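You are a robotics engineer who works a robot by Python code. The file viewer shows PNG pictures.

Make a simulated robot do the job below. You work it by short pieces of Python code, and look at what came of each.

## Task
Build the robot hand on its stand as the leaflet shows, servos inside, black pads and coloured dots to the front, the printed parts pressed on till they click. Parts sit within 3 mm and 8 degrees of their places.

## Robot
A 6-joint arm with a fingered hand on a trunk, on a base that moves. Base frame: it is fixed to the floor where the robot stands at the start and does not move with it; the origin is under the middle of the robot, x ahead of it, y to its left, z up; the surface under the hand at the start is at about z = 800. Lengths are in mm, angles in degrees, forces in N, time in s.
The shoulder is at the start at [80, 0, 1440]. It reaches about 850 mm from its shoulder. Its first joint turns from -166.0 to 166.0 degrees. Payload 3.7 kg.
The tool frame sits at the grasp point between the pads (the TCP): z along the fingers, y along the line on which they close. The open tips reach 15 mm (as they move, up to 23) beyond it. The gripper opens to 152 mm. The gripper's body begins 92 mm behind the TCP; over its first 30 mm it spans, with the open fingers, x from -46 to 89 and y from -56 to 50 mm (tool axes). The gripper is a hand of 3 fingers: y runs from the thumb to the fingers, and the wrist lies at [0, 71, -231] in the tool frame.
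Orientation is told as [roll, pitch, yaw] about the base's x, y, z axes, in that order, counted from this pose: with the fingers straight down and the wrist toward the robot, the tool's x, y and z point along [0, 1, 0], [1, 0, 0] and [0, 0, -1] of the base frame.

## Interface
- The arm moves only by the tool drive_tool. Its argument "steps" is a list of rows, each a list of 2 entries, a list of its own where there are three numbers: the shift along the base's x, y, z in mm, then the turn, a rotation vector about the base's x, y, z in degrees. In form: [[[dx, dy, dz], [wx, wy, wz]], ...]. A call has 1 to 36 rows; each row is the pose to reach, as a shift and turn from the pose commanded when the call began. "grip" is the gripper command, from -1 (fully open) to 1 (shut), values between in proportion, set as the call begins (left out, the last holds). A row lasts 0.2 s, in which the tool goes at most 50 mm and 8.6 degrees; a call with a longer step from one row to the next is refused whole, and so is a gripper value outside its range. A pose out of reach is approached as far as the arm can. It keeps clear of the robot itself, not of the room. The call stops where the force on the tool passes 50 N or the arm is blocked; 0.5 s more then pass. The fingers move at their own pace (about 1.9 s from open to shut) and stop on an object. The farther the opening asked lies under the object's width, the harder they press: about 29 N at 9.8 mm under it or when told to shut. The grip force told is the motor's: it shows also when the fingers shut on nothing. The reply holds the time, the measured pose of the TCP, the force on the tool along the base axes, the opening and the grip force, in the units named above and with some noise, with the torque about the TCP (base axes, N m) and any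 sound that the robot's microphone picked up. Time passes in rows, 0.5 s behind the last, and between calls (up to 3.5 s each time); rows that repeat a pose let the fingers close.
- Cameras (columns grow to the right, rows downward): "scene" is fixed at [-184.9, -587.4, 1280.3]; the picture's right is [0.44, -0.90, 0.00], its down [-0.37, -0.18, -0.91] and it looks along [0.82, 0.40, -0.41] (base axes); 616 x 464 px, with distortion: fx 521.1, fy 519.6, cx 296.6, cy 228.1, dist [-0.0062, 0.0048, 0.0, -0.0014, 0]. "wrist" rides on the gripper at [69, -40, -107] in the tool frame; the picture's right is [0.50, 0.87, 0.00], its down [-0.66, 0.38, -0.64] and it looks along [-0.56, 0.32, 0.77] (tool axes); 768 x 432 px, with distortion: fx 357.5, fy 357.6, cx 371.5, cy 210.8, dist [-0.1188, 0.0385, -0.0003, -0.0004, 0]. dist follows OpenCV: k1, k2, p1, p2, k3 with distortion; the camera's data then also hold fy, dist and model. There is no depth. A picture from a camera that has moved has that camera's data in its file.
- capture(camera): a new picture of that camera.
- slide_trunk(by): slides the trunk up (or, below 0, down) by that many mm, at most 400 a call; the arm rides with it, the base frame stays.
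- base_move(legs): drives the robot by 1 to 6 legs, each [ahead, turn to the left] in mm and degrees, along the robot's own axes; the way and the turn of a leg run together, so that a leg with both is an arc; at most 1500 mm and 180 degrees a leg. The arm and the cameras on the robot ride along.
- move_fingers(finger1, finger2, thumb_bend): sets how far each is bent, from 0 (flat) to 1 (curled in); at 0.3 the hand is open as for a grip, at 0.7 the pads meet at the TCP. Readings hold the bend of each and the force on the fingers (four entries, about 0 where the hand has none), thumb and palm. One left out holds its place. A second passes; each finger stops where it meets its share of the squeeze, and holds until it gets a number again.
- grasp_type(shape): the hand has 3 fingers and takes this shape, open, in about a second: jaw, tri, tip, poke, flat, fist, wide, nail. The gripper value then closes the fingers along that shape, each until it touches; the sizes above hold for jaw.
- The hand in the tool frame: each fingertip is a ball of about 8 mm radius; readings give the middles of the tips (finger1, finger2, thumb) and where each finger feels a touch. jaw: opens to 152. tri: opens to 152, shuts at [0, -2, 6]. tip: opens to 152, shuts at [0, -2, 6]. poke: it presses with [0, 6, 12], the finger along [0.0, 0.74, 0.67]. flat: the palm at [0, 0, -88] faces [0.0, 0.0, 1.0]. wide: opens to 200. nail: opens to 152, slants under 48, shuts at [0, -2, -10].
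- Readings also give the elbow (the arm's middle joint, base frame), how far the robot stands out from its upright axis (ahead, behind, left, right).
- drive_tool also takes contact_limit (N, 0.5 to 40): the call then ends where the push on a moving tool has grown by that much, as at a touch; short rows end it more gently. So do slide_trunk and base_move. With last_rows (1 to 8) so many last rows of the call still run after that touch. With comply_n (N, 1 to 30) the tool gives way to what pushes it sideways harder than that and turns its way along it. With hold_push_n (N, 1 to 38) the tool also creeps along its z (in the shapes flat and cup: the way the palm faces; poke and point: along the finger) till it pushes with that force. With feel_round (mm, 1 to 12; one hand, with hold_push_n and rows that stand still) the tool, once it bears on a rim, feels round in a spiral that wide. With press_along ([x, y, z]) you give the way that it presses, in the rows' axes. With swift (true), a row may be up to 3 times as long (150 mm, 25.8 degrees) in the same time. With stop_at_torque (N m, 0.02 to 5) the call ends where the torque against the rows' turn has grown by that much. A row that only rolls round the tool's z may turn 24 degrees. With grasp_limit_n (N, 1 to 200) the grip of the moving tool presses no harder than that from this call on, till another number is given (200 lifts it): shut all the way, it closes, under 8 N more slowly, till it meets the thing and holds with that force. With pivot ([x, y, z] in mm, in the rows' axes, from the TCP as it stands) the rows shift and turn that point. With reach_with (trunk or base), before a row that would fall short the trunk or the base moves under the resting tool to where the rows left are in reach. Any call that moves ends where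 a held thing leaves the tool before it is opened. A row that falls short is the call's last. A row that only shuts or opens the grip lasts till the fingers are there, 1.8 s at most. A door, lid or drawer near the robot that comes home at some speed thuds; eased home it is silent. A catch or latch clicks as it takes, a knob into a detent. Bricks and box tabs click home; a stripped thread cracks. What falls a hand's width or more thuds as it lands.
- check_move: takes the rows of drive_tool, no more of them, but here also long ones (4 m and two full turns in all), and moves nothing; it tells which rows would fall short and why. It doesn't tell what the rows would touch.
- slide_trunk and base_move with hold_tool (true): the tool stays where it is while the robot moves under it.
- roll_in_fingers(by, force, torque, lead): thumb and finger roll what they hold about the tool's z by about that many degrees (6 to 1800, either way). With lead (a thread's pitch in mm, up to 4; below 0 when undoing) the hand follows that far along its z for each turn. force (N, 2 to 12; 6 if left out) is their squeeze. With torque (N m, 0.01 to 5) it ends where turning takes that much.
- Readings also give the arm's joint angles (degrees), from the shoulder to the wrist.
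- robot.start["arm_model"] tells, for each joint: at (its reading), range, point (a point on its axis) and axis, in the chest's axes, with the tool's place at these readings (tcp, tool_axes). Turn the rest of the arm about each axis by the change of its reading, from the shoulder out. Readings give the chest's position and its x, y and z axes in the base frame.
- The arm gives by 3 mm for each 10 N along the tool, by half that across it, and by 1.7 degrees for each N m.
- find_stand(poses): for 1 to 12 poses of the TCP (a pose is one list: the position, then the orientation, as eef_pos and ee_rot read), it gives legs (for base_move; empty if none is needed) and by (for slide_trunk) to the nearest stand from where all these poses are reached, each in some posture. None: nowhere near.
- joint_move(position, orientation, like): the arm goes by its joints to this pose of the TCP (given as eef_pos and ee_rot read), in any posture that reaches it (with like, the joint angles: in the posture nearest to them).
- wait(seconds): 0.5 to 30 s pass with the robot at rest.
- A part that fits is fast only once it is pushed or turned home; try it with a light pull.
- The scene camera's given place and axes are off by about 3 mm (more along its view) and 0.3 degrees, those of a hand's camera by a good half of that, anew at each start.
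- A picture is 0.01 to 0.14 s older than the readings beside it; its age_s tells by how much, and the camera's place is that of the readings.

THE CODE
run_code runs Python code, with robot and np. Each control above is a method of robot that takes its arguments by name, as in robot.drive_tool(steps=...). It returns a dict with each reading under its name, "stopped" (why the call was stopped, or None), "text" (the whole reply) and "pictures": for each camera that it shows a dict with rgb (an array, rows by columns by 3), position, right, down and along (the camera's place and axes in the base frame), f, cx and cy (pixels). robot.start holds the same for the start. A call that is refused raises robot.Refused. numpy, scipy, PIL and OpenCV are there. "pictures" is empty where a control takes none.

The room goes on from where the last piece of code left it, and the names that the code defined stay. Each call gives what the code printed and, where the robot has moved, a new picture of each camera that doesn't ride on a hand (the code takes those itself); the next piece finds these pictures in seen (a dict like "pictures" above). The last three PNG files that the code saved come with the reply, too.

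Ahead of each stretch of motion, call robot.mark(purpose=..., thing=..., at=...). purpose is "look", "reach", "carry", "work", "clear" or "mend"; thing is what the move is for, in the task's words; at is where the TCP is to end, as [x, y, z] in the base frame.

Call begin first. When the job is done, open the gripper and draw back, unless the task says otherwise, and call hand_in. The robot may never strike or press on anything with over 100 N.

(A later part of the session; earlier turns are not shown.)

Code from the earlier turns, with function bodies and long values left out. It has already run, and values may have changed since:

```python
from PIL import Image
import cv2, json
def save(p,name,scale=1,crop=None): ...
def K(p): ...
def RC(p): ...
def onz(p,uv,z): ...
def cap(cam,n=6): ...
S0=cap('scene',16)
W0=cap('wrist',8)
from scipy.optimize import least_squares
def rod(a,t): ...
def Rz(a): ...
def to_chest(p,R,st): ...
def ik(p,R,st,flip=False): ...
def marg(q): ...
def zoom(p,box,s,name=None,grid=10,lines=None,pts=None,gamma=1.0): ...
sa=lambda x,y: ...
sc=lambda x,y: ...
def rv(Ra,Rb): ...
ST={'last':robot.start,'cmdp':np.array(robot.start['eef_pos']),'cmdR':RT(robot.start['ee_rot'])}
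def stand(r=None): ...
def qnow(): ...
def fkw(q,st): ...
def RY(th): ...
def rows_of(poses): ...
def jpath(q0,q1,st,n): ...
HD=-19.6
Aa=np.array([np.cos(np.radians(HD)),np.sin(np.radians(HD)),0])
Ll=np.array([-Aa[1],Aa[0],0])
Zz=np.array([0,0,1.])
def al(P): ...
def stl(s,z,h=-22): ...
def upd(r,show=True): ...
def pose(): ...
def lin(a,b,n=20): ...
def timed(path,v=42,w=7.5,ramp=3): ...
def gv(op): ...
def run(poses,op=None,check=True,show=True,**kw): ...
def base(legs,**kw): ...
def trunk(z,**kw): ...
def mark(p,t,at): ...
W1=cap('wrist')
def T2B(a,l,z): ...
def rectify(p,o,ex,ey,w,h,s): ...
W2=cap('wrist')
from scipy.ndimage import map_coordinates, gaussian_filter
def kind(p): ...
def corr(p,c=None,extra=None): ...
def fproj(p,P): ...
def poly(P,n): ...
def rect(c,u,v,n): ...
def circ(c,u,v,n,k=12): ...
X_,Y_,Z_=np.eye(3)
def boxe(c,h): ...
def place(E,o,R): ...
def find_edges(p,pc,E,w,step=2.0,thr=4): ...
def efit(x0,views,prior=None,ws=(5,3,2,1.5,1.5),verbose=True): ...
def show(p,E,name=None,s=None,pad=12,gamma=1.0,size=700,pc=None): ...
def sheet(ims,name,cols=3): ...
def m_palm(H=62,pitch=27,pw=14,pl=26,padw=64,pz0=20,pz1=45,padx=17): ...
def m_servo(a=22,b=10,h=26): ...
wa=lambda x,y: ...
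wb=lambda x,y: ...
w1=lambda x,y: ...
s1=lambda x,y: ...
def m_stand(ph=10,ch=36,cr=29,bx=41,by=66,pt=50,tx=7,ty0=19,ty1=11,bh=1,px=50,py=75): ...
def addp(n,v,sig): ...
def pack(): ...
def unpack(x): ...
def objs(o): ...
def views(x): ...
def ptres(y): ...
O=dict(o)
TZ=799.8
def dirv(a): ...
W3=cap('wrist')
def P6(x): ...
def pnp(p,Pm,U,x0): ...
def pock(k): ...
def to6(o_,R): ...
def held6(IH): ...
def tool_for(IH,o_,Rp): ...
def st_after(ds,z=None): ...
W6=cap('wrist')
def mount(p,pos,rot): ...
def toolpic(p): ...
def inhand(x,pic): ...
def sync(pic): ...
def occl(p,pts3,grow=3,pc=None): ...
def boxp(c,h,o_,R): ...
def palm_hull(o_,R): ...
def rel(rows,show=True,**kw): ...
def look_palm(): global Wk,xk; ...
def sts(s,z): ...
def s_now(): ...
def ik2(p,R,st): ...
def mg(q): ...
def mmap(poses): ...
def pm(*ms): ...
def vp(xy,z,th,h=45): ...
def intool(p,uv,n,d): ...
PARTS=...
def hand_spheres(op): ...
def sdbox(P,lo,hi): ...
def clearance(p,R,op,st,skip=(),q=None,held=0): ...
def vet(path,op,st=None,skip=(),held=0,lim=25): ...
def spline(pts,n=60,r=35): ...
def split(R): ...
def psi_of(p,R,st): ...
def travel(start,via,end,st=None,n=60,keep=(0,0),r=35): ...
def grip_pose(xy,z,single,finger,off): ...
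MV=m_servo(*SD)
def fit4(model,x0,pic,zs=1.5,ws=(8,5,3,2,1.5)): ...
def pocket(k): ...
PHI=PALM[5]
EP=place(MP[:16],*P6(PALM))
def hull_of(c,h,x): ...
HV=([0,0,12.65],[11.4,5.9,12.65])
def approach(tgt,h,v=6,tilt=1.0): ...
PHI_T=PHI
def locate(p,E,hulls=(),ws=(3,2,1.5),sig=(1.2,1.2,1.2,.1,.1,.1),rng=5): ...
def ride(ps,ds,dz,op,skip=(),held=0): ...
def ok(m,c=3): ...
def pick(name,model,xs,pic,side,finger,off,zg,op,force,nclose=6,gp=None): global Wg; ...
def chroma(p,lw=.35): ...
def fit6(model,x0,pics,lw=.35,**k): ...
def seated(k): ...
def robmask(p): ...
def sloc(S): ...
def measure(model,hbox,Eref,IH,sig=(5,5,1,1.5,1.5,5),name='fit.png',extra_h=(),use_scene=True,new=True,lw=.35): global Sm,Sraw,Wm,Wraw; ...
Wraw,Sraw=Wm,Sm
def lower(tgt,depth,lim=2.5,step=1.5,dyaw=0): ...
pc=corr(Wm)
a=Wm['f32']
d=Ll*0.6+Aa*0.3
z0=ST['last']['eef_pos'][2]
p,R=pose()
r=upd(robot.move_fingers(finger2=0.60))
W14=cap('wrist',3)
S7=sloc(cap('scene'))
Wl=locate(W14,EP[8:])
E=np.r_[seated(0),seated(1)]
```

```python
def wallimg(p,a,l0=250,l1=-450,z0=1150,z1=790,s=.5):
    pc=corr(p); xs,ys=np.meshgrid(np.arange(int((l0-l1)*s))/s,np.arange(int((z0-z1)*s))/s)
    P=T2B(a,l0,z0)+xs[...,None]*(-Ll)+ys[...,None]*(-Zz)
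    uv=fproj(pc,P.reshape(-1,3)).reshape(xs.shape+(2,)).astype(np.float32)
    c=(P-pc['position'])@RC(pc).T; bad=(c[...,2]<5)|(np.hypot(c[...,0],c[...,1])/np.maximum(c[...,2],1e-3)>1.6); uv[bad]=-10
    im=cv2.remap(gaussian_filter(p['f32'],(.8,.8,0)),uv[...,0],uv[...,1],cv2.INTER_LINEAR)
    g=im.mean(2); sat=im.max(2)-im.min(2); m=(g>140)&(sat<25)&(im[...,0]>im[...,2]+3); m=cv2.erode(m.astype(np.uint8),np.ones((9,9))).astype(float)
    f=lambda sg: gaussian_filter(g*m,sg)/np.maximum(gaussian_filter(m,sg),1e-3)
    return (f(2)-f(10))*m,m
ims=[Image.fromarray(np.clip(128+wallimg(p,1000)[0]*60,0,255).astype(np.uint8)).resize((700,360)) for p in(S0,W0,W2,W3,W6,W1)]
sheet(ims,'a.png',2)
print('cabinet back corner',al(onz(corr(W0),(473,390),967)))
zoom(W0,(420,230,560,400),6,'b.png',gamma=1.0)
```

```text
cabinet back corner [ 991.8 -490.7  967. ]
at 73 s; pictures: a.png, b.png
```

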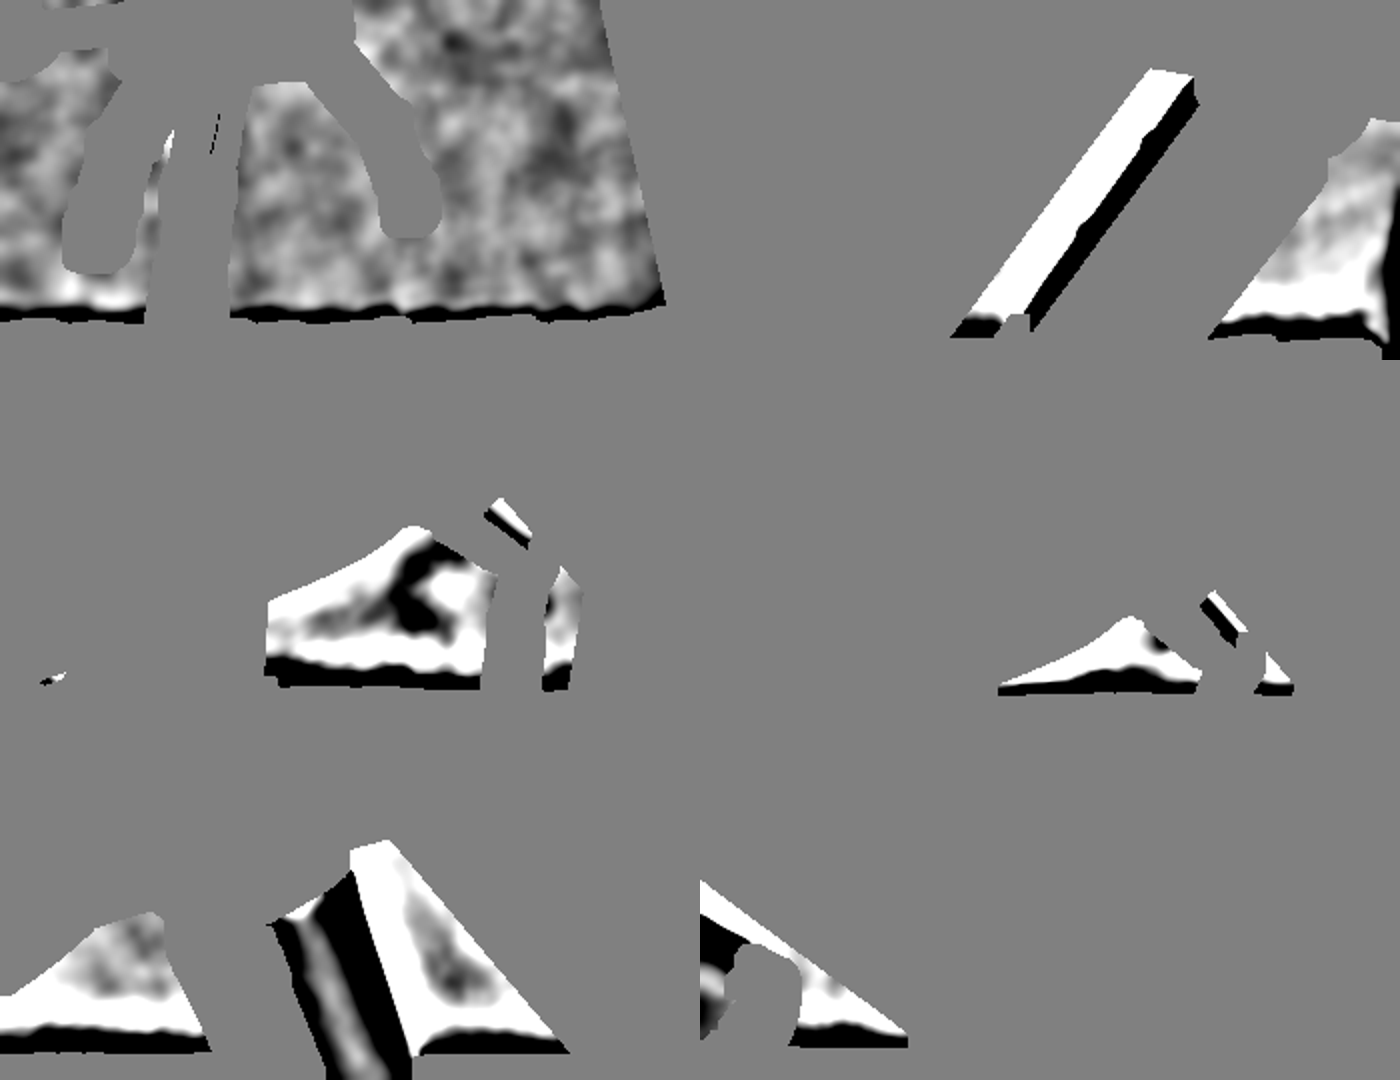

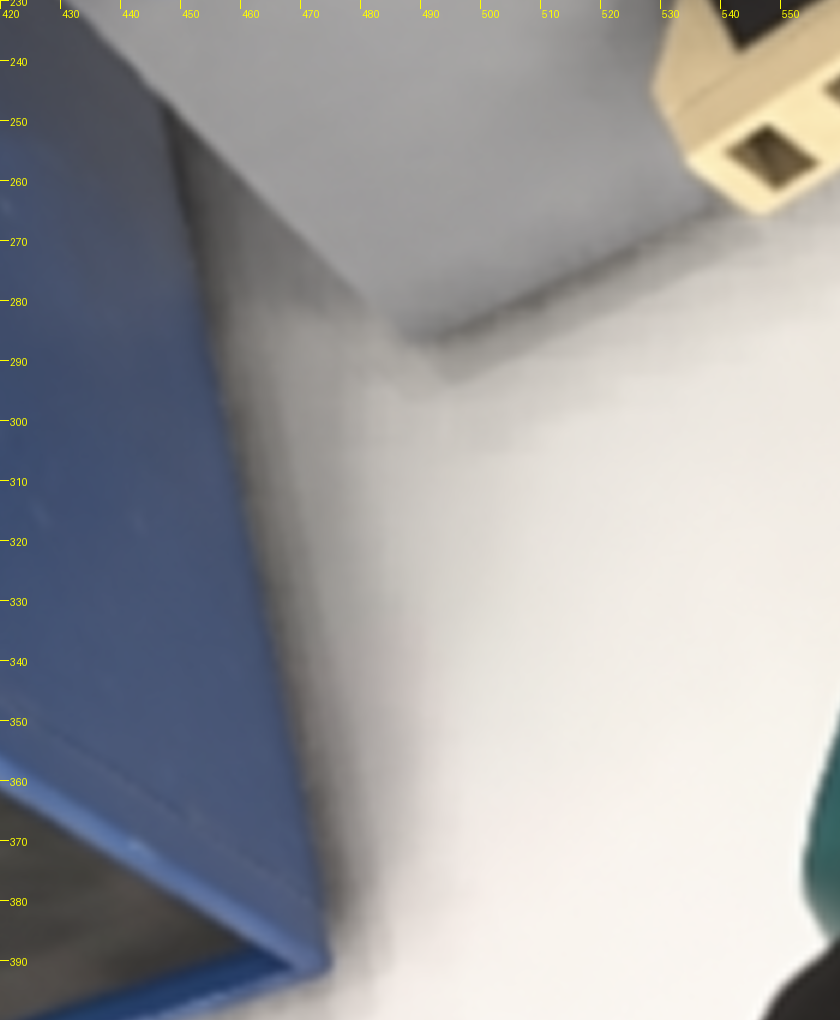

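```python
print(al(onz(corr(W2),[(255,117.5),(275,150),(340,257.5),(215,42)],799.8)), al(np.r_[O['sv2'][:2],0]))
WALL=992.
_hs=hand_spheres
def hand_spheres(op):
    S=_hs(op); ring=[[35*np.cos(a),37*np.sin(a),z,13] for a in np.arange(12)*np.pi/6 for z in(-103,-130)]
    return np.r_[S,ring]
def centre_for(h,single):
    """TCP in the part's frame at which all three tips touch together; single: azimuth of a finger in that frame"""
    ds=np.array([dirv(single+a)[:2] for a in(0,120,240)])
    f=lambda x: sdbox(x[:2]+ds*x[2],-np.array(h),np.array(h))-8
    return least_squares(f,[0,0,18]).x
def tilted(R,toward,ang): return rod(np.cross(-Z_,dirv(toward)),np.radians(ang))@R
for dl in(0,6,10,13):
    c=centre_for([11.4,5.9],90+dl); row=[]
    for tau in(10,14,17,20):
        R=tilted(RY(57.3+90+dl+120),HD,tau); tipc=np.r_[O['sv2'][:2],TZ+25.3-6]+Rz(57.3)@np.r_[c[:2],0]; p=tipc-R@[0,0,6]
        row.append(round(clearance(p,R,32,stand(),('sv2',))['wall'],1))
    print(dl,c,row)
def sv2pose(xs,dl=11,tau=17):
    c=centre_for([11.4,5.9],90+dl); R=tilted(RY(xs[5]+90+dl+120),HD,tau)
    return np.r_[xs[:2],xs[2]+25.3-6.5]+Rz(xs[5])@np.r_[c[:2]*.7,0]-R@[0,0,6],R
x2=np.r_[O['sv2'][:2],TZ,0,0,O['sv2'][2]]; g=sv2pose(x2)
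I=(g[1].T@(x2[:3]-g[0]),g[1].T@Rz(x2[5])); pl=tool_for(I,pocket(2)-[0,0,7],Rz(PHI))
SS=np.arange(100,301,25)
print('pick sv2, place sv2, pick sv1, place sv1')
pm(mmap([g,(g[0]+[-10,3,50],g[1])]),mmap([pl,(pl[0]+[0,0,35],pl[1])]),mmap(vp(O['sv1'],828,54.8)),mmap(vp(pocket(3),920,10,35)))
```

```text
[[1000.3 -234.4  799.8]
 [ 999.1 -203.5  799.8]
 [ 995.7  -67.5  799.8]
 [ 998.8 -293.7  799.8]] [ 956.6 -129.8    0. ]
0 [-0.  -3.9 17.8] [np.float64(-10.0), np.float64(-5.9), np.float64(-2.8), np.float64(0.4)]
6 [ 1.8 -3.5 17.5] [np.float64(-5.4), np.float64(-1.4), np.float64(1.7), np.float64(4.8)]
10 [ 2.8 -2.9 17.1] [np.float64(-1.7), np.float64(2.2), np.float64(5.2), np.float64(8.3)]
13 [ 3.2 -2.5 16.8] [np.float64(1.2), np.float64(5.1), np.float64(8.1), np.float64(11.1)]
pick sv2, place sv2, pick sv1, place sv1
     100 125 150 175 200 225 250 275 300 | 100 125 150 175 200 225 250 275 300 | 100 125 150 175 200 225 250 275 300 | 100 125 150 175 200 225 250 275 300
1479   .   .   .   .   .   .   .   .   . |  17  13   9   5   1   .   .   .   . |   .   .   .   .   .   .   .   .  19 |  13   9   4   0   .   .   .   .   .
1430   .   .   .   .   .   .   .   2  22 |  18  14   9   5   1   .   .   .   . |   .   .   .   .   .   .  16  25  22 |  14  10   6   1   .   .   .   .   .
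1383   .   .   .   .   .   .  14  29  39 |  18  16  12   7   3   .   .   .   . |   .   .   .   .   .  22  20  17  14 |  15  13   8   4   .   .   .   .   .
1340   .   .   .   .   .  17  31  42  40 |  11  10   9   6   2   .   .   .   . |   .   .   .   .  20  16  13  10   8 |  10   8   4   .   .   .   .   .   .
1300   .   .   .   .  15  30  41  41  38 |   5   4   2   1   .   .   .   .   . |   .   .   .  19  14  10   7   5   2 |   1   .   .   .   .   .   .   .   .
1250   .   .   .  12  29  39  36  33  30 |   .   .   .   .   .   .   .   .   . |   .   .  16  12   7   4   1   .   . |   .   .   .   .   .   .   .   .   .
at 73 s; pictures: none, as the robot has not moved
```

```python
WALL=995.
g=sv2pose(x2,11,15); hov=(g[0]+[0,0,48]-Aa*22,g[1]); ds=255-s_now()
pre=(hov[0]-dirv(stand()[2])*ds,hov[1]); p,R=pose()
path=travel((p,R),[p+[0,0,35],pre[0]+[-30,80,85]],pre,keep=(15,0)); ok(vet(path[3:],32)); assert ride(pre,ds,0,32)>12
mark('reach','servo',hov[0])
run(timed(path),op=32); base([[ds,0]])
W15=cap('wrist',3); save(W15,'w.png',2)
xs=fit4(MV,x2,W15); print(xs,toolpic(W15)[0]); show(W15,place(MV,*P6(xs)),'fit.png')
```

```text
turn -36 lean 0
vet: joint margin 12, largest joint step 2, {}
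ride {}
t 75.7 pos [709.6, -377.9, 873.7] rot [-13.5, 6.8, 97.5] F [-0.7, 0.1, -0.5] T [0.0, -0.04, 0.01] w 32.5 gf 0.1 ff [0.0, 0.1, 0.0, 0.0, 0.0, 0.0] stop None
   >> ["joints allow a turn about the tool's z of: [70.0, -40.0]"]
t 77.7 pos [838.6, -435.0, 873.8] rot [-13.5, 6.8, 97.4] F [-0.2, -0.4, -0.5] T [0.04, -0.01, 0.01] w 32.5 gf 0.1 ff [0.0, 0.1, 0.1, 0.0, 0.0, 0.1] stop None
stand [ 281.3 -112.6  -23.4 1382.5] [285.0, -110.4, -23.6] [673.0, 268.0, 304.0, 304.0]
fit [(116, 0.09)]
[ 858.5 -443.8  800.    -0.    -0.    57.8] [ 839.5 -433.7  874.8]
at 78 s; pictures: scene, w.png, fit.png
```

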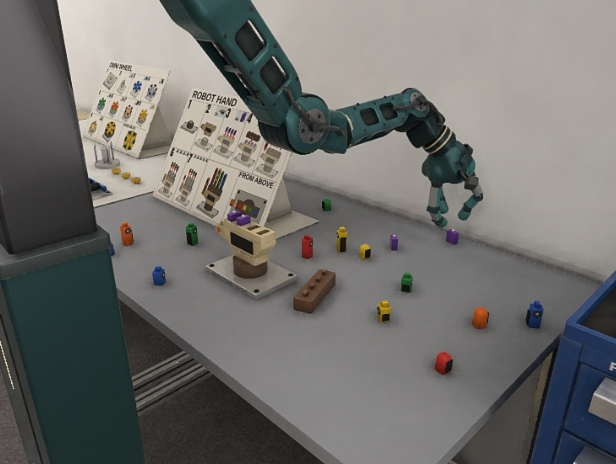

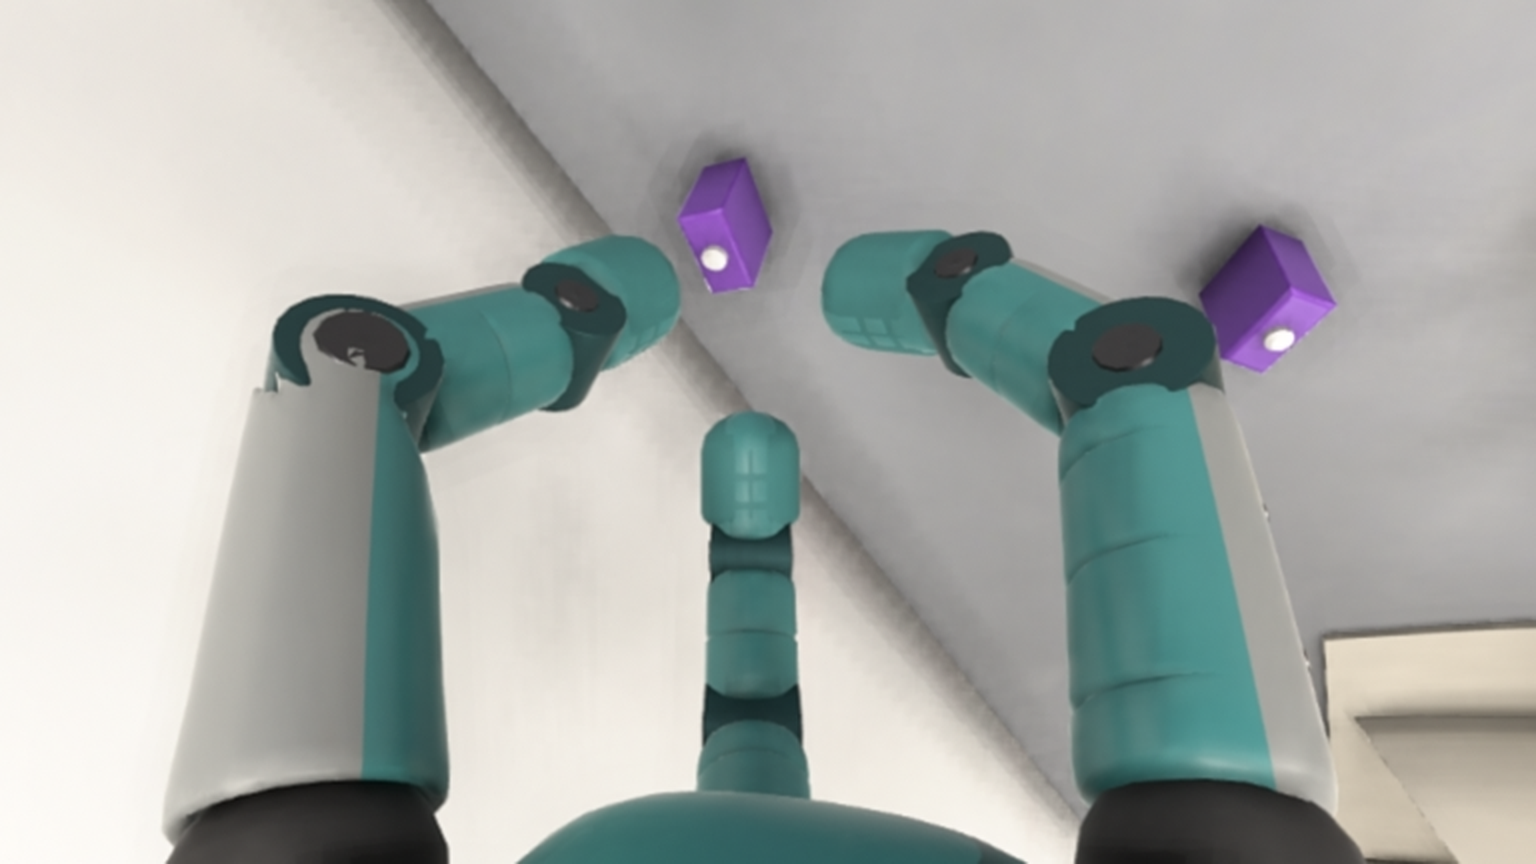

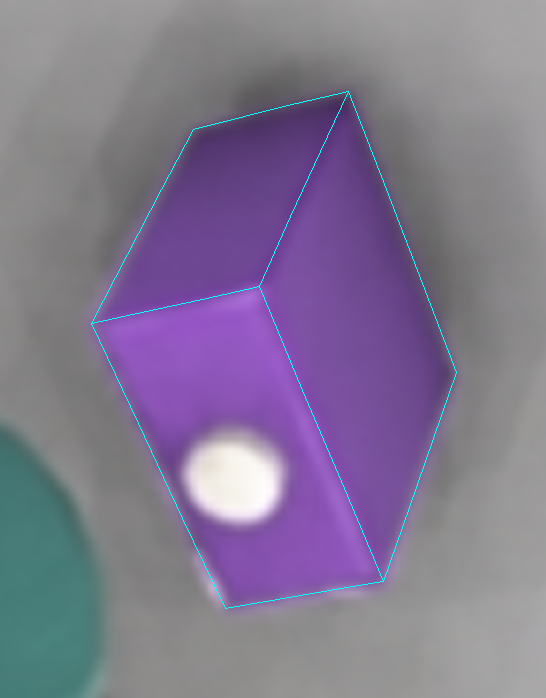

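```python
def pick(name,model,xs,pic,gp,op,force,nclose=6,lw=.35,**kw):
    global Wg
    sync(pic); g=gp(xs); a=(g[0]+[0,0,15],g[1]); vet(lin(pose(),a,4)+lin(a,g,3),op,skip=(name,))
    m=(a[0]+[0,0,max(3,.35*(pose()[0][2]-a[0][2]))],a[1])
    r=run(timed(lin(pose(),m)+lin(m,a),v=16,ramp=2)+[a],op=op,show=False,**kw); assert not r['stopped'],r['stopped']
    W=cap('wrist',2); xs=fit6(model,xs,[W],sig=(10,10,1.5,.05,.05,20),ws=(7,4,2,1.5),lw=lw); sync(W); g=gp(xs); print('seen',xs,'shift',g[0]-pose()[0])
    im=show(W,place(model,*P6(xs)),size=600,pad=25)
    m=(g[0]+[0,0,8],g[1])
    r=run(timed(lin(pose(),m)+lin(m,g),v=6,ramp=1),check=False,show=False,**kw); assert not r['stopped'],r['stopped']
    r=rel([[0,0,0]]*nclose,op=0,grasp_limit_n=force); print(r['fingertips'],r['bend'])
    Wg=cap('wrist',3)
    xh=fit6(model,xs,[Wg],sig=(3,3,.7,1,1,8),ws=(9,7,4,3,2,1.5),lw=lw); I=inhand(xh,Wg); print('held',xh,I[0])
    sheet([im,show(Wg,place(model,*P6(xh)),size=600,pad=25)],'pick.png'); PARTS.pop(name,None)
    return I
IH=pick('sv2',MV,xs,W15,lambda x:sv2pose(x,11,15),32,6,contact_limit=4)
```

```text
vet: joint margin 14, largest joint step 6, {'table': 4, 'wall': 8}
fit [(138, 0.18)]
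seen [ 858.1 -443.9  800.6   -0.    -0.    57.3] shift [ -0.4   0.2 -13.9]
t 83.0 pos [859.2, -443.8, 824.6] rot [-13.2, 7.4, 97.5] F [-0.7, -0.3, 0.6] T [-0.01, 0.01, -0.03] w 13.4 gf 4.0 ff [3.5, 2.5, 0.1, 0.0, 2.8, 0.0] stop None
   >> ['mean force: [-0.03, 0.1, 0.03]', 'touch: [[10.4, 1.6, 7.1], [-5.8, 3.3, 5.4], [4.0, -9.5, 5.4]]', "joints allow a turn about the tool's z of: [10.0, -40.0]"]
[[12.3, 7.1, 6.2], [-12.1, 6.8, 6.6], [0.7, -14.9, 5.9]] [0.67, 0.67, 0.66]
fit [(63, 0.16)]
held [ 860.4 -446.7  801.7   -4.2   -7.8   42.1] [ 6.1 -2.3 22.1]
at 83 s; pictures: scene, pick.png
```

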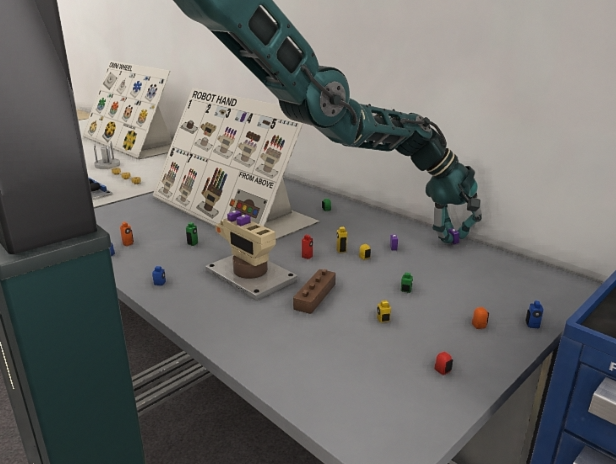

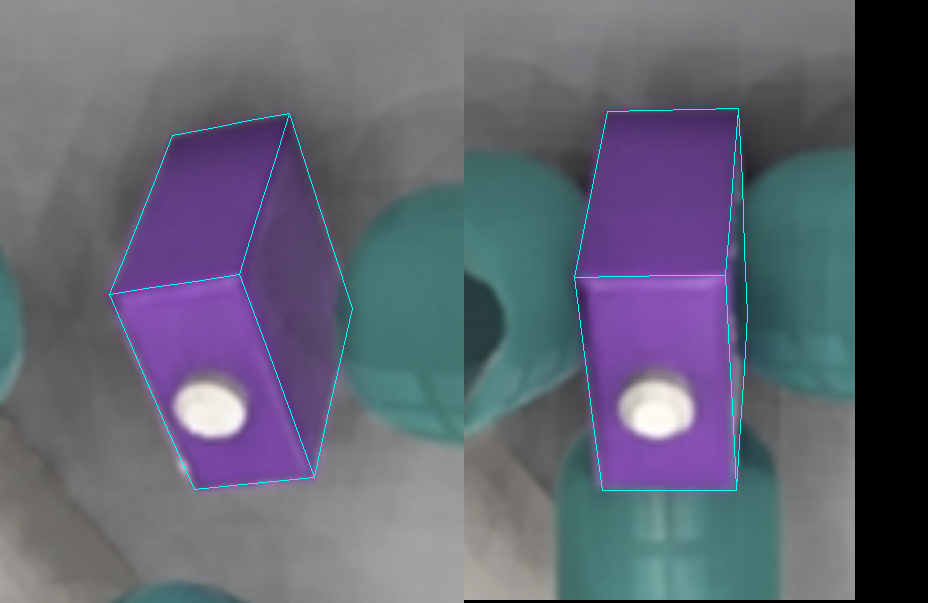

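```python
for t in ST['last']['fingertips']: print(IH[1].T@(np.array(t)-IH[0]))
mark('carry','servo',pocket(2)+[0,0,20])
p,R=pose(); up=(p+[0,0,120]-Aa*25,R)
path=[(x,R) for x in spline([p,p+[0,0,40]-Aa*8,up[0]],20)[0][1:]]; vet(path,14)
run(timed(path,v=36)); base([[140-s_now(),0]])
W=cap('wrist',3); sync(W); xh=fit6(MV,held6(IH),[W],sig=(3,3,1,2,2,8),ws=(5,3,2,1.5)); IH=inhand(xh,W); print(IH[0]); show(W,place(MV,*P6(xh)),'fit.png',pad=25)
hov=tool_for(IH,pocket(2)+[0,0,22],Rz(PHI)); print(hov[0],split(hov[1]))
path=travel(pose(),[T2B(720,-90,1000),hov[0]+[25,-15,40]],hov,keep=(0,10),n=90,r=60); m=vet(path,14,held=25)
print(robot.check_move(steps=rows_of(path[2::3]+[path[-1]]))['text'],len(timed(path)))
```

```text
[-1.  12.6 14.9]
[19.1 -1.2 17. ]
[ -3.7 -12.   17.1]
vet: joint margin 19, largest joint step 4, {'table': 12, 'wall': 10}
t 84.7 pos [836.7, -435.4, 945.1] rot [-13.2, 7.4, 97.5] F [-0.2, -0.1, 0.7] T [0.03, -0.02, 0.0] w 14.6 gf 3.7 ff [3.7, 1.9, 0.0, 0.0, 3.1, 0.0] stop None
   >> ['touch: [[7.7, 0.7, 5.4], [-5.9, 3.0, 4.7], [2.5, -9.5, 4.9]]', "joints allow a turn about the tool's z of: [300.0, -40.0]"]
t 86.5 pos [729.4, -389.9, 944.0] rot [-13.1, 7.4, 97.5] F [0.2, 0.2, -0.4] T [-0.01, 0.03, 0.0] w 14.7 gf 5.1 ff [4.8, 2.1, 0.0, 0.1, 4.3, 0.0] stop None
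   >> ['touch: [[7.7, 0.1, 5.0], [-5.4, 2.8, 5.0], [3.6, -9.0, 4.3]]']
stand [ 176.9  -65.1  -23.4 1382.8] [174.0, -65.4, -23.4] [669.0, 268.0, 304.0, 304.0]
fit [(60, 0.08)]
[ 5.8 -3.3 21.7]
[ 540.  -141.7  947.6] (array([4.1, 3.7, 0. ]), np.float64(37.25507441205923))
turn -241 lean 56
vet: joint margin 6, largest joint step 7, {'built': 1}
would fall short: row 22 (row 22: joint 5 at its end (1 is at the shoulder); short by 11.0 mm and 332.0 degrees; another posture of the arm reaches the last pose; with reach_with the robot looks for a place from which the rows are in reach)
fingertips at the last pose, as now bent (base frame): [[539.0, -156.0, 941.0], [525.0, -137.0, 944.0], [550.0, -134.0, 943.0]] 42
at 87 s; pictures: scene, fit.png
```

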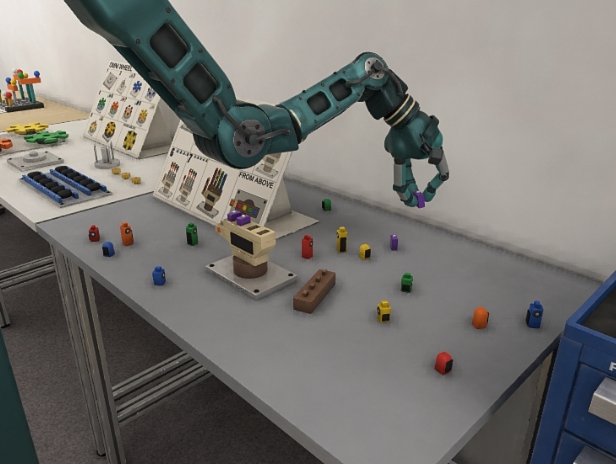

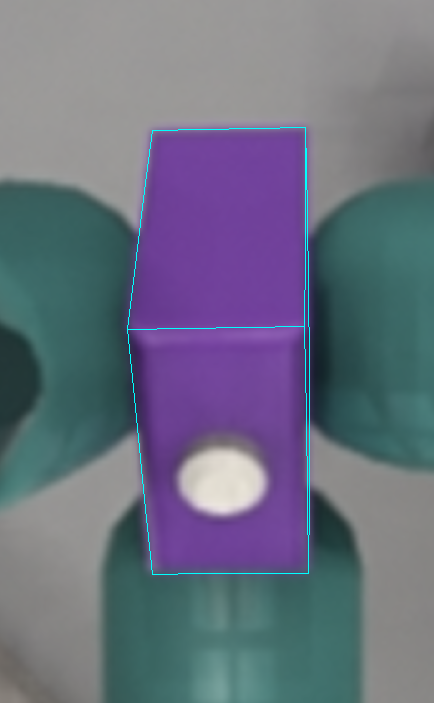

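```python
def go(path,op=None,settle=True,**kw):
    """run a dense path, in as few calls as the 36 rows and 175 degrees of a call allow"""
    path=list(path)
    def fits(seg):
        t=timed(seg,**kw); R0_=pose()[1]; a=[np.linalg.norm(rv(R0_,R)) for _,R in t]
        return len(t)<=35 and max(a)<172
    while path:
        n=len(path)
        if not fits(path):
            n=len(path)//2+1
            while not fits(path[:n]): n-=2
        t=timed(path[:n],**kw); path=path[n:]
        r=run(t+([t[-1]] if settle and not path else []),op=op,show=not path); op=None
        if r['stopped']: raise RuntimeError(r['stopped'])
    return r
Rtilt=rod(np.cross(Z_,-Ll),np.radians(3))   # top leans to the right, away from the neighbour
hov=tool_for(IH,pocket(2)+[0,0,23],Rtilt@Rz(PHI))
path=travel(pose(),[T2B(720,-90,1000),hov[0]+[25,-15,40]],hov,keep=(0,10),n=90,r=60); ok(vet(path,14,held=23),0)
go(path,w=8)
EPf=EP[8:16]
xh,IH=measure(MV,HV,EPf,IH); print(pocket(2)-xh[:3],IH[0]); save(Wm,'w.png',2)
```

```text
turn -241 lean 56
vet: joint margin 6, largest joint step 8, {'built': 4}
t 96.3 pos [538.5, -142.1, 947.7] rot [-7.0, 2.0, -143.2] F [-0.2, -0.5, 0.3] T [0.0, -0.01, -0.02] w 14.2 gf 6.1 ff [5.9, 2.1, 0.1, 0.1, 5.8, 0.0] stop None
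   >> ['touch: [[7.0, 1.0, 6.1], [-6.7, 4.0, 5.1], [3.5, -8.8, 4.6]]', "joints allow a turn about the tool's z of: [30.0, -20.0]"]
fit [(92, 0.08)]
 cam shift [ 0.33  1.81 -0.93 -0.01 -0.   -0.11]
 wrist only [ 545.  -140.6  926.5    4.6   -0.8  157.8]
fit [(76, 0.17), (12, 0.39), (12, 0.39)]
 both [ 544.7 -140.2  925.6    4.7   -1.2  157.4]
[ -0.   -2.6 -22.2] [ 5.8 -4.  21.4]
at 96 s; pictures: scene, fit.png, w.png
```

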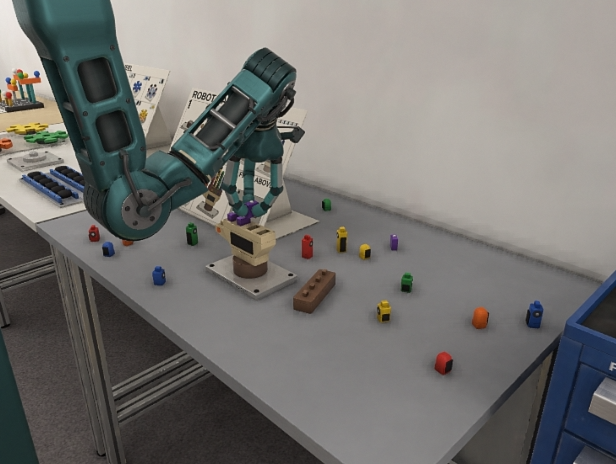

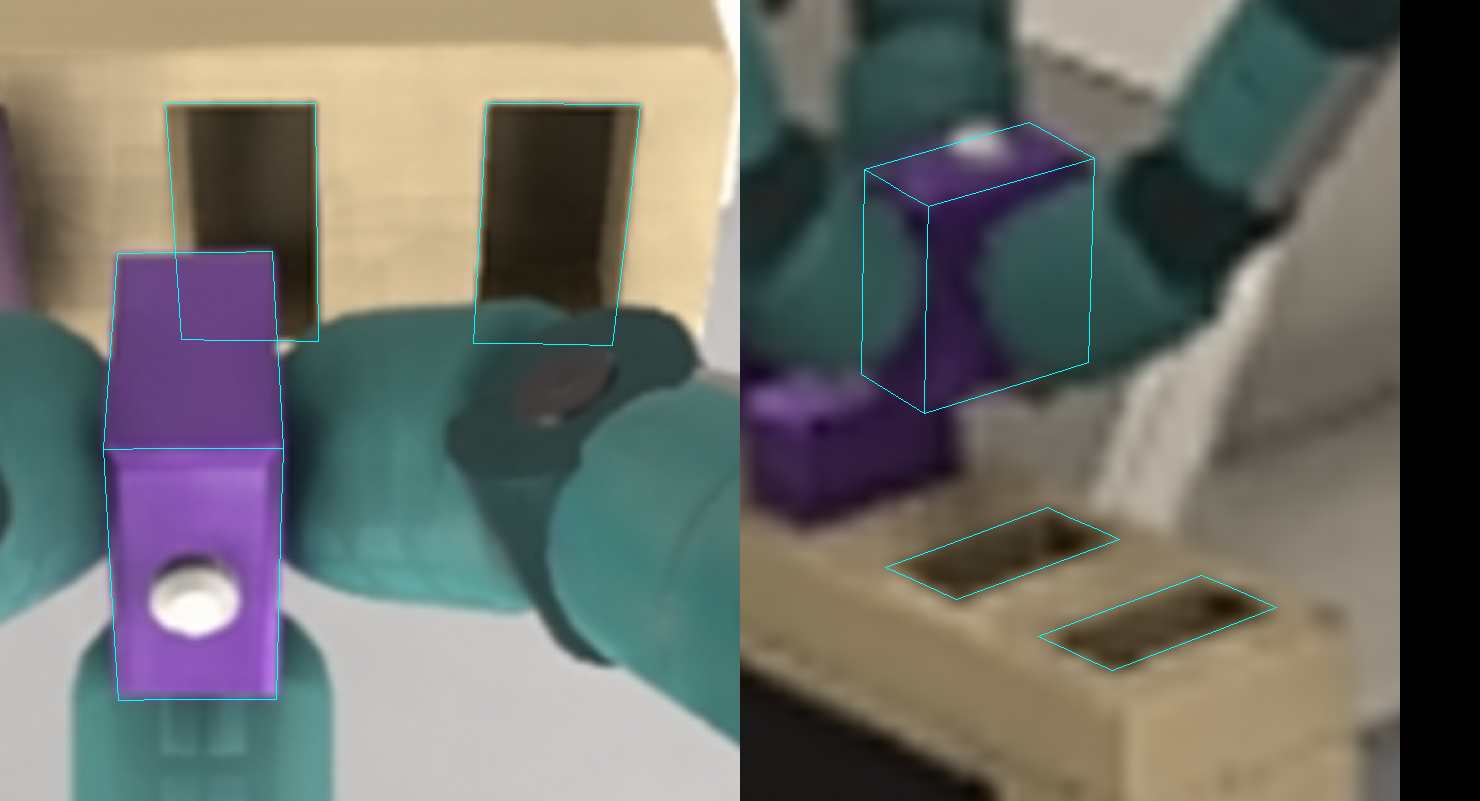

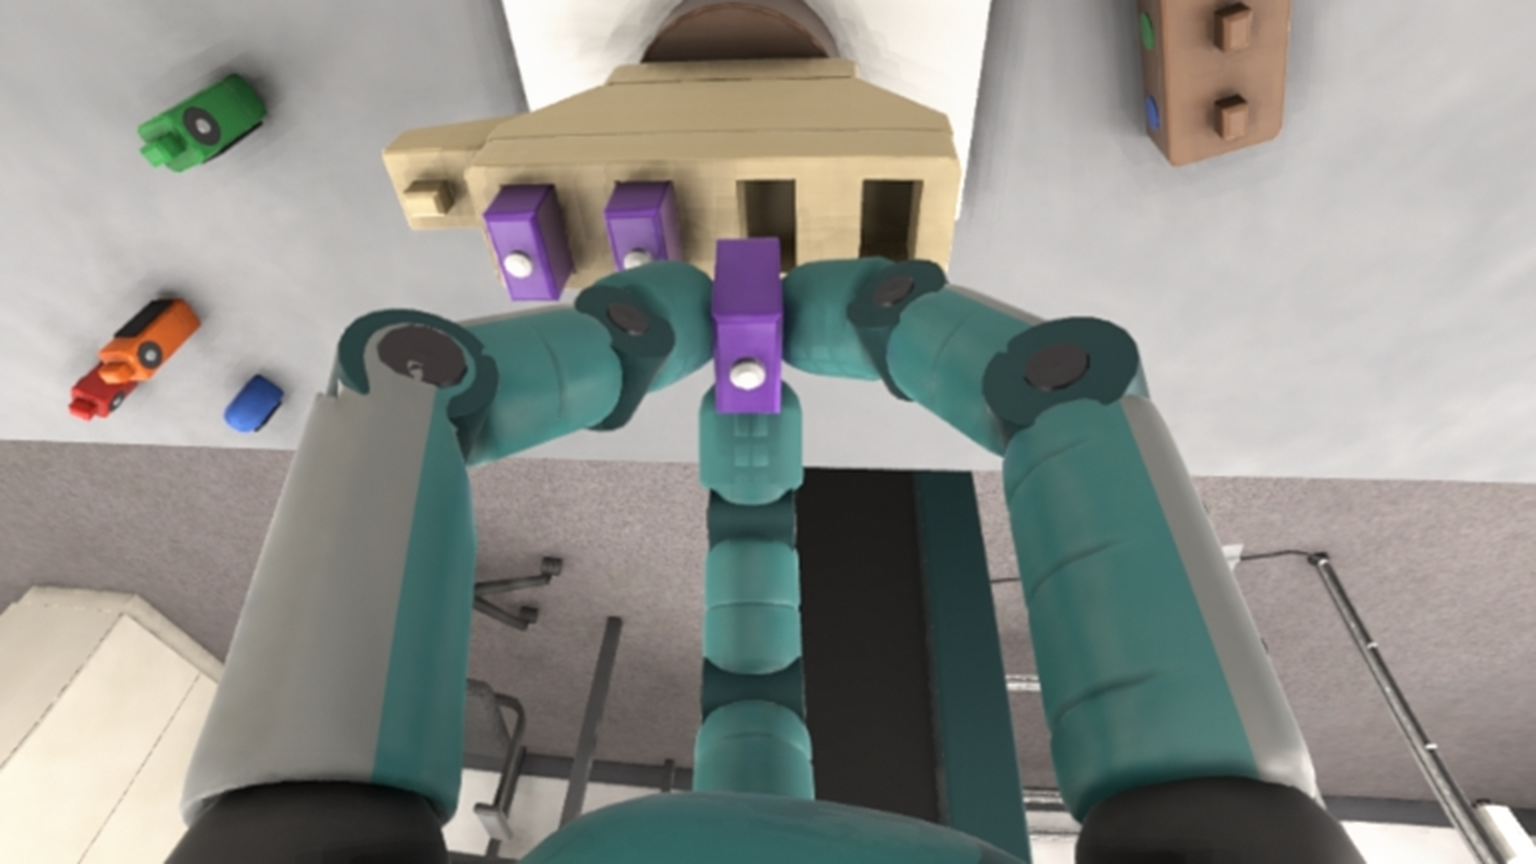

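```python
def approach(tgt,h,v=7,Rt=np.eye(3)):
    o_=np.array(tgt)+[0,0,h]; t=tool_for(IH,o_,Rt@Rz(PHI_T))
    p,R=pose()
    mid=(t[0]+[0,0,min(8,max(0,(p[2]-t[0][2])*.45))],t[1])
    return run(timed(lin((p,R),mid)+lin(mid,t),v=v,ramp=2)+[t],check=False,show=False)
approach(pocket(2),4.5,Rt=Rtilt)
xh,IH=measure(MV,HV,EPf,IH); print(pocket(2)-xh[:3],IH[0])
```

```text
fit [(41, 0.11)]
 cam shift [ 0.06  2.14 -0.76 -0.01 -0.   -0.05]
 wrist only [ 545.7 -142.6  909.8    3.3   -0.1  160. ]
fit [(70, 0.17), (12, 0.32), (12, 0.32)]
 both [ 545.1 -142.2  908.5    3.3   -0.6  159.7]
[-0.5 -0.6 -5. ] [ 5.5 -4.1 21.6]
at 98 s; pictures: scene, fit.png
```

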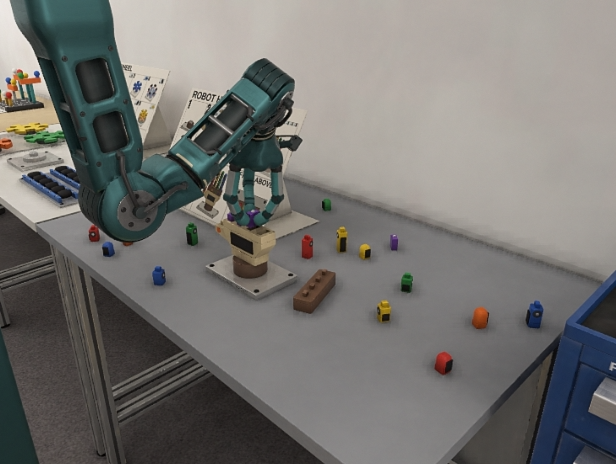

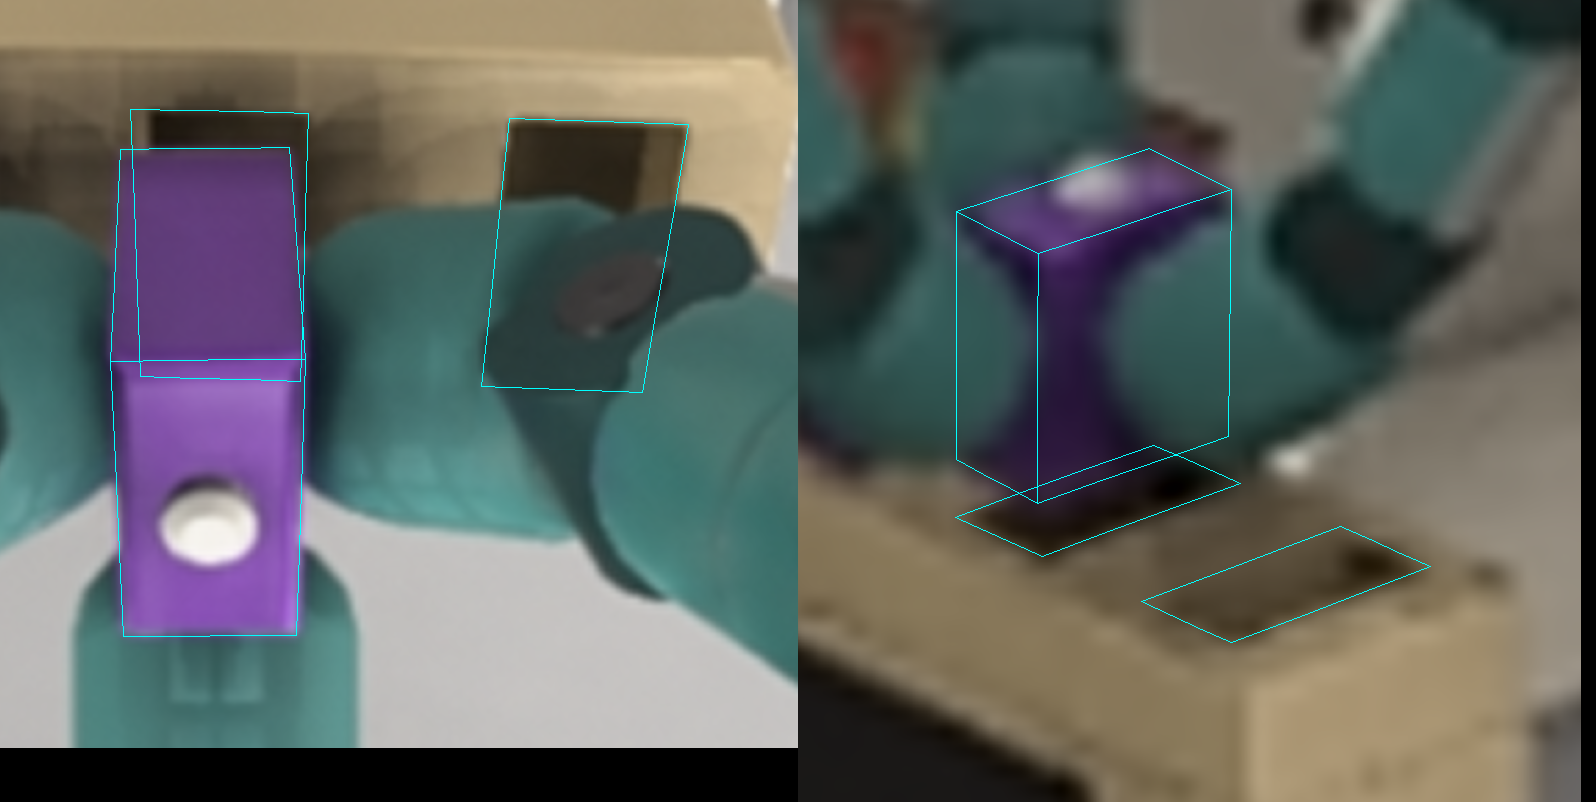

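```python
mark('work','servo',pose()[0]+[0,0,-11])
got,r=lower(pocket(2),6.5)
xh,IH2=measure(MV,HV,EPf,IH); print(pocket(2)-xh[:3],IH2[0])
zoom(Wm,(340,95,420,175),10,'a.png',gamma=.55)
```

```text
t 100.7 pos [539.1, -144.6, 920.5] rot [-5.3, 0.6, -140.7] F [-0.6, 0.2, -0.1] T [-0.03, -0.01, 0.01] w 13.9 gf 6.1 ff [6.6, 1.6, 0.0, 0.0, 6.1, 0.0] stop stopped in row 9: the force on the tool changed by as much as was asked; the commanded pose now lies on the row's line, as far along as the tool got
   >> ['touch: [[9.4, 0.9, 6.7], [-6.2, 3.1, 5.2], [3.5, -9.0, 4.4]]', "joints allow a turn about the tool's z of: [40.0, -20.0]", "stopped in row 9: the force on the tool changed by as much as was asked; the commanded pose now lies on the row's line, as far along as the tool got"]
below rim by 5.2
fit [(15, 0.17)]
 cam shift [-0.51  0.15  0.28  0.    0.01  0.  ]
 wrist only [ 548.3 -144.9  901.6    1.2   -2.9  159.9]
fit [(59, 0.1), (6, 0.76), (6, 0.76)]
 both [ 548.1 -144.7  901.     1.3   -3.2  159.6]
[-3.5  1.9  2.4] [ 8.4 -5.6 19.2]
at 101 s; pictures: scene, fit.png, a.png
```

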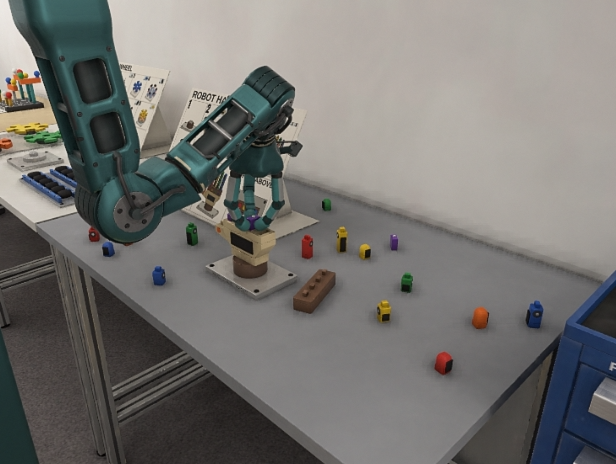

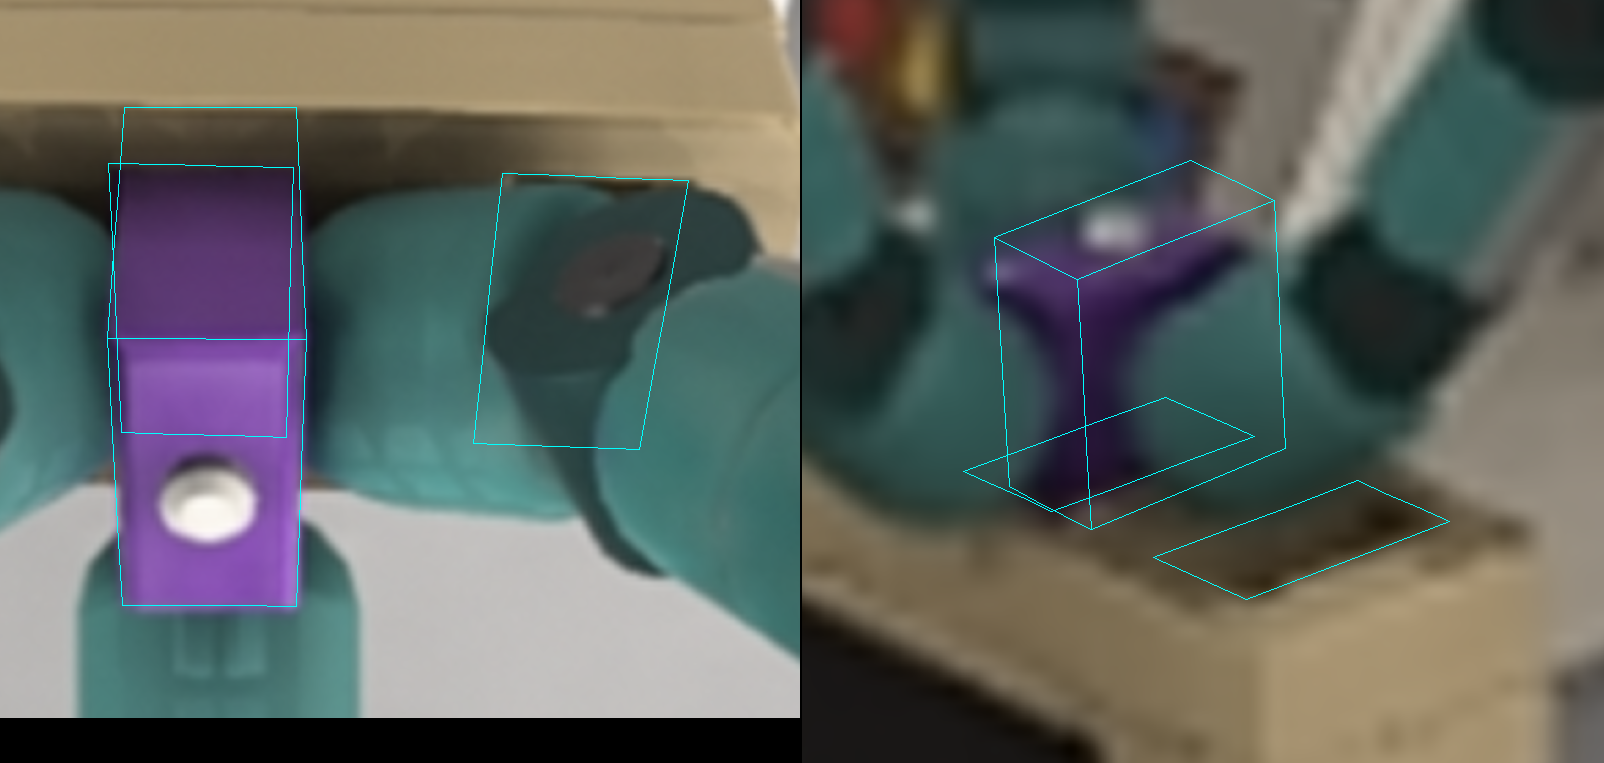

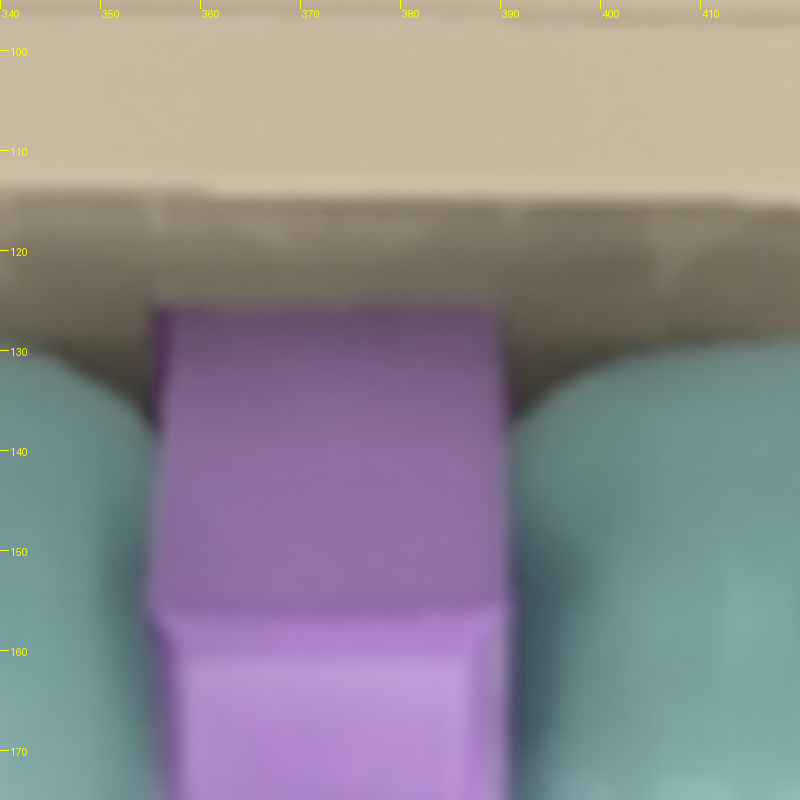

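```python
print(ST['last']['fingertips'],ST['last']['bend'])
p,R=pose(); mark('clear','servo',p+[0,0,40])
r=upd(robot.move_fingers(finger1=0.625,finger2=0.625,thumb_bend=0.657)); print(r['fingertips'],r['bend'])
r=run(timed(lin((p,R),(p+[0,0,42],R)),v=15)+[(p+[0,0,42],R)],check=False)
W16=cap('wrist',3); S8=sloc(cap('scene'))
Wl=locate(W16,EP[12:]); E=np.r_[seated(0),seated(1),seated(2)]
sheet([show(Wl,np.r_[EP,E],size=900),show(S8,np.r_[EP,E],size=900)],'fit.png')
```

```text
[[11.2, 6.0, 6.4], [-12.7, 7.6, 4.7], [0.5, -14.8, 5.1]] [0.68, 0.68, 0.66]
t 102.0 pos [538.5, -145.2, 920.3] rot [-5.3, 0.7, -140.7] F [-2.3, -3.7, 2.5] T [0.05, -0.02, 0.01] w 17.6 gf 2.0 ff [0.0, 0.1, 0.0, 0.1, 3.9, 0.0] stop None
   >> ['mean force: [-1.83, -1.85, 1.23]', 'touch: [-, -, [-2.5, -25.6, 5.2]]']
[[16.9, 10.0, 4.6], [-18.0, 9.6, 4.7], [-0.7, -17.9, 5.9]] [0.64, 0.64, 0.65]
t 103.5 pos [538.7, -141.6, 962.5] rot [-5.8, 0.3, -140.8] F [0.1, -0.1, 0.7] T [-0.02, -0.01, 0.04] w 20.8 gf 0.1 ff [0.1, 0.1, 0.0, 0.1, 0.0, 0.0] stop None
   >> ["joints allow a turn about the tool's z of: [40.0, -10.0]"]
fit [(48, 0.08)]
 cam shift [ 0.15  0.3   0.27  0.    0.   -0.01]
at 104 s; pictures: scene, fit.png
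```

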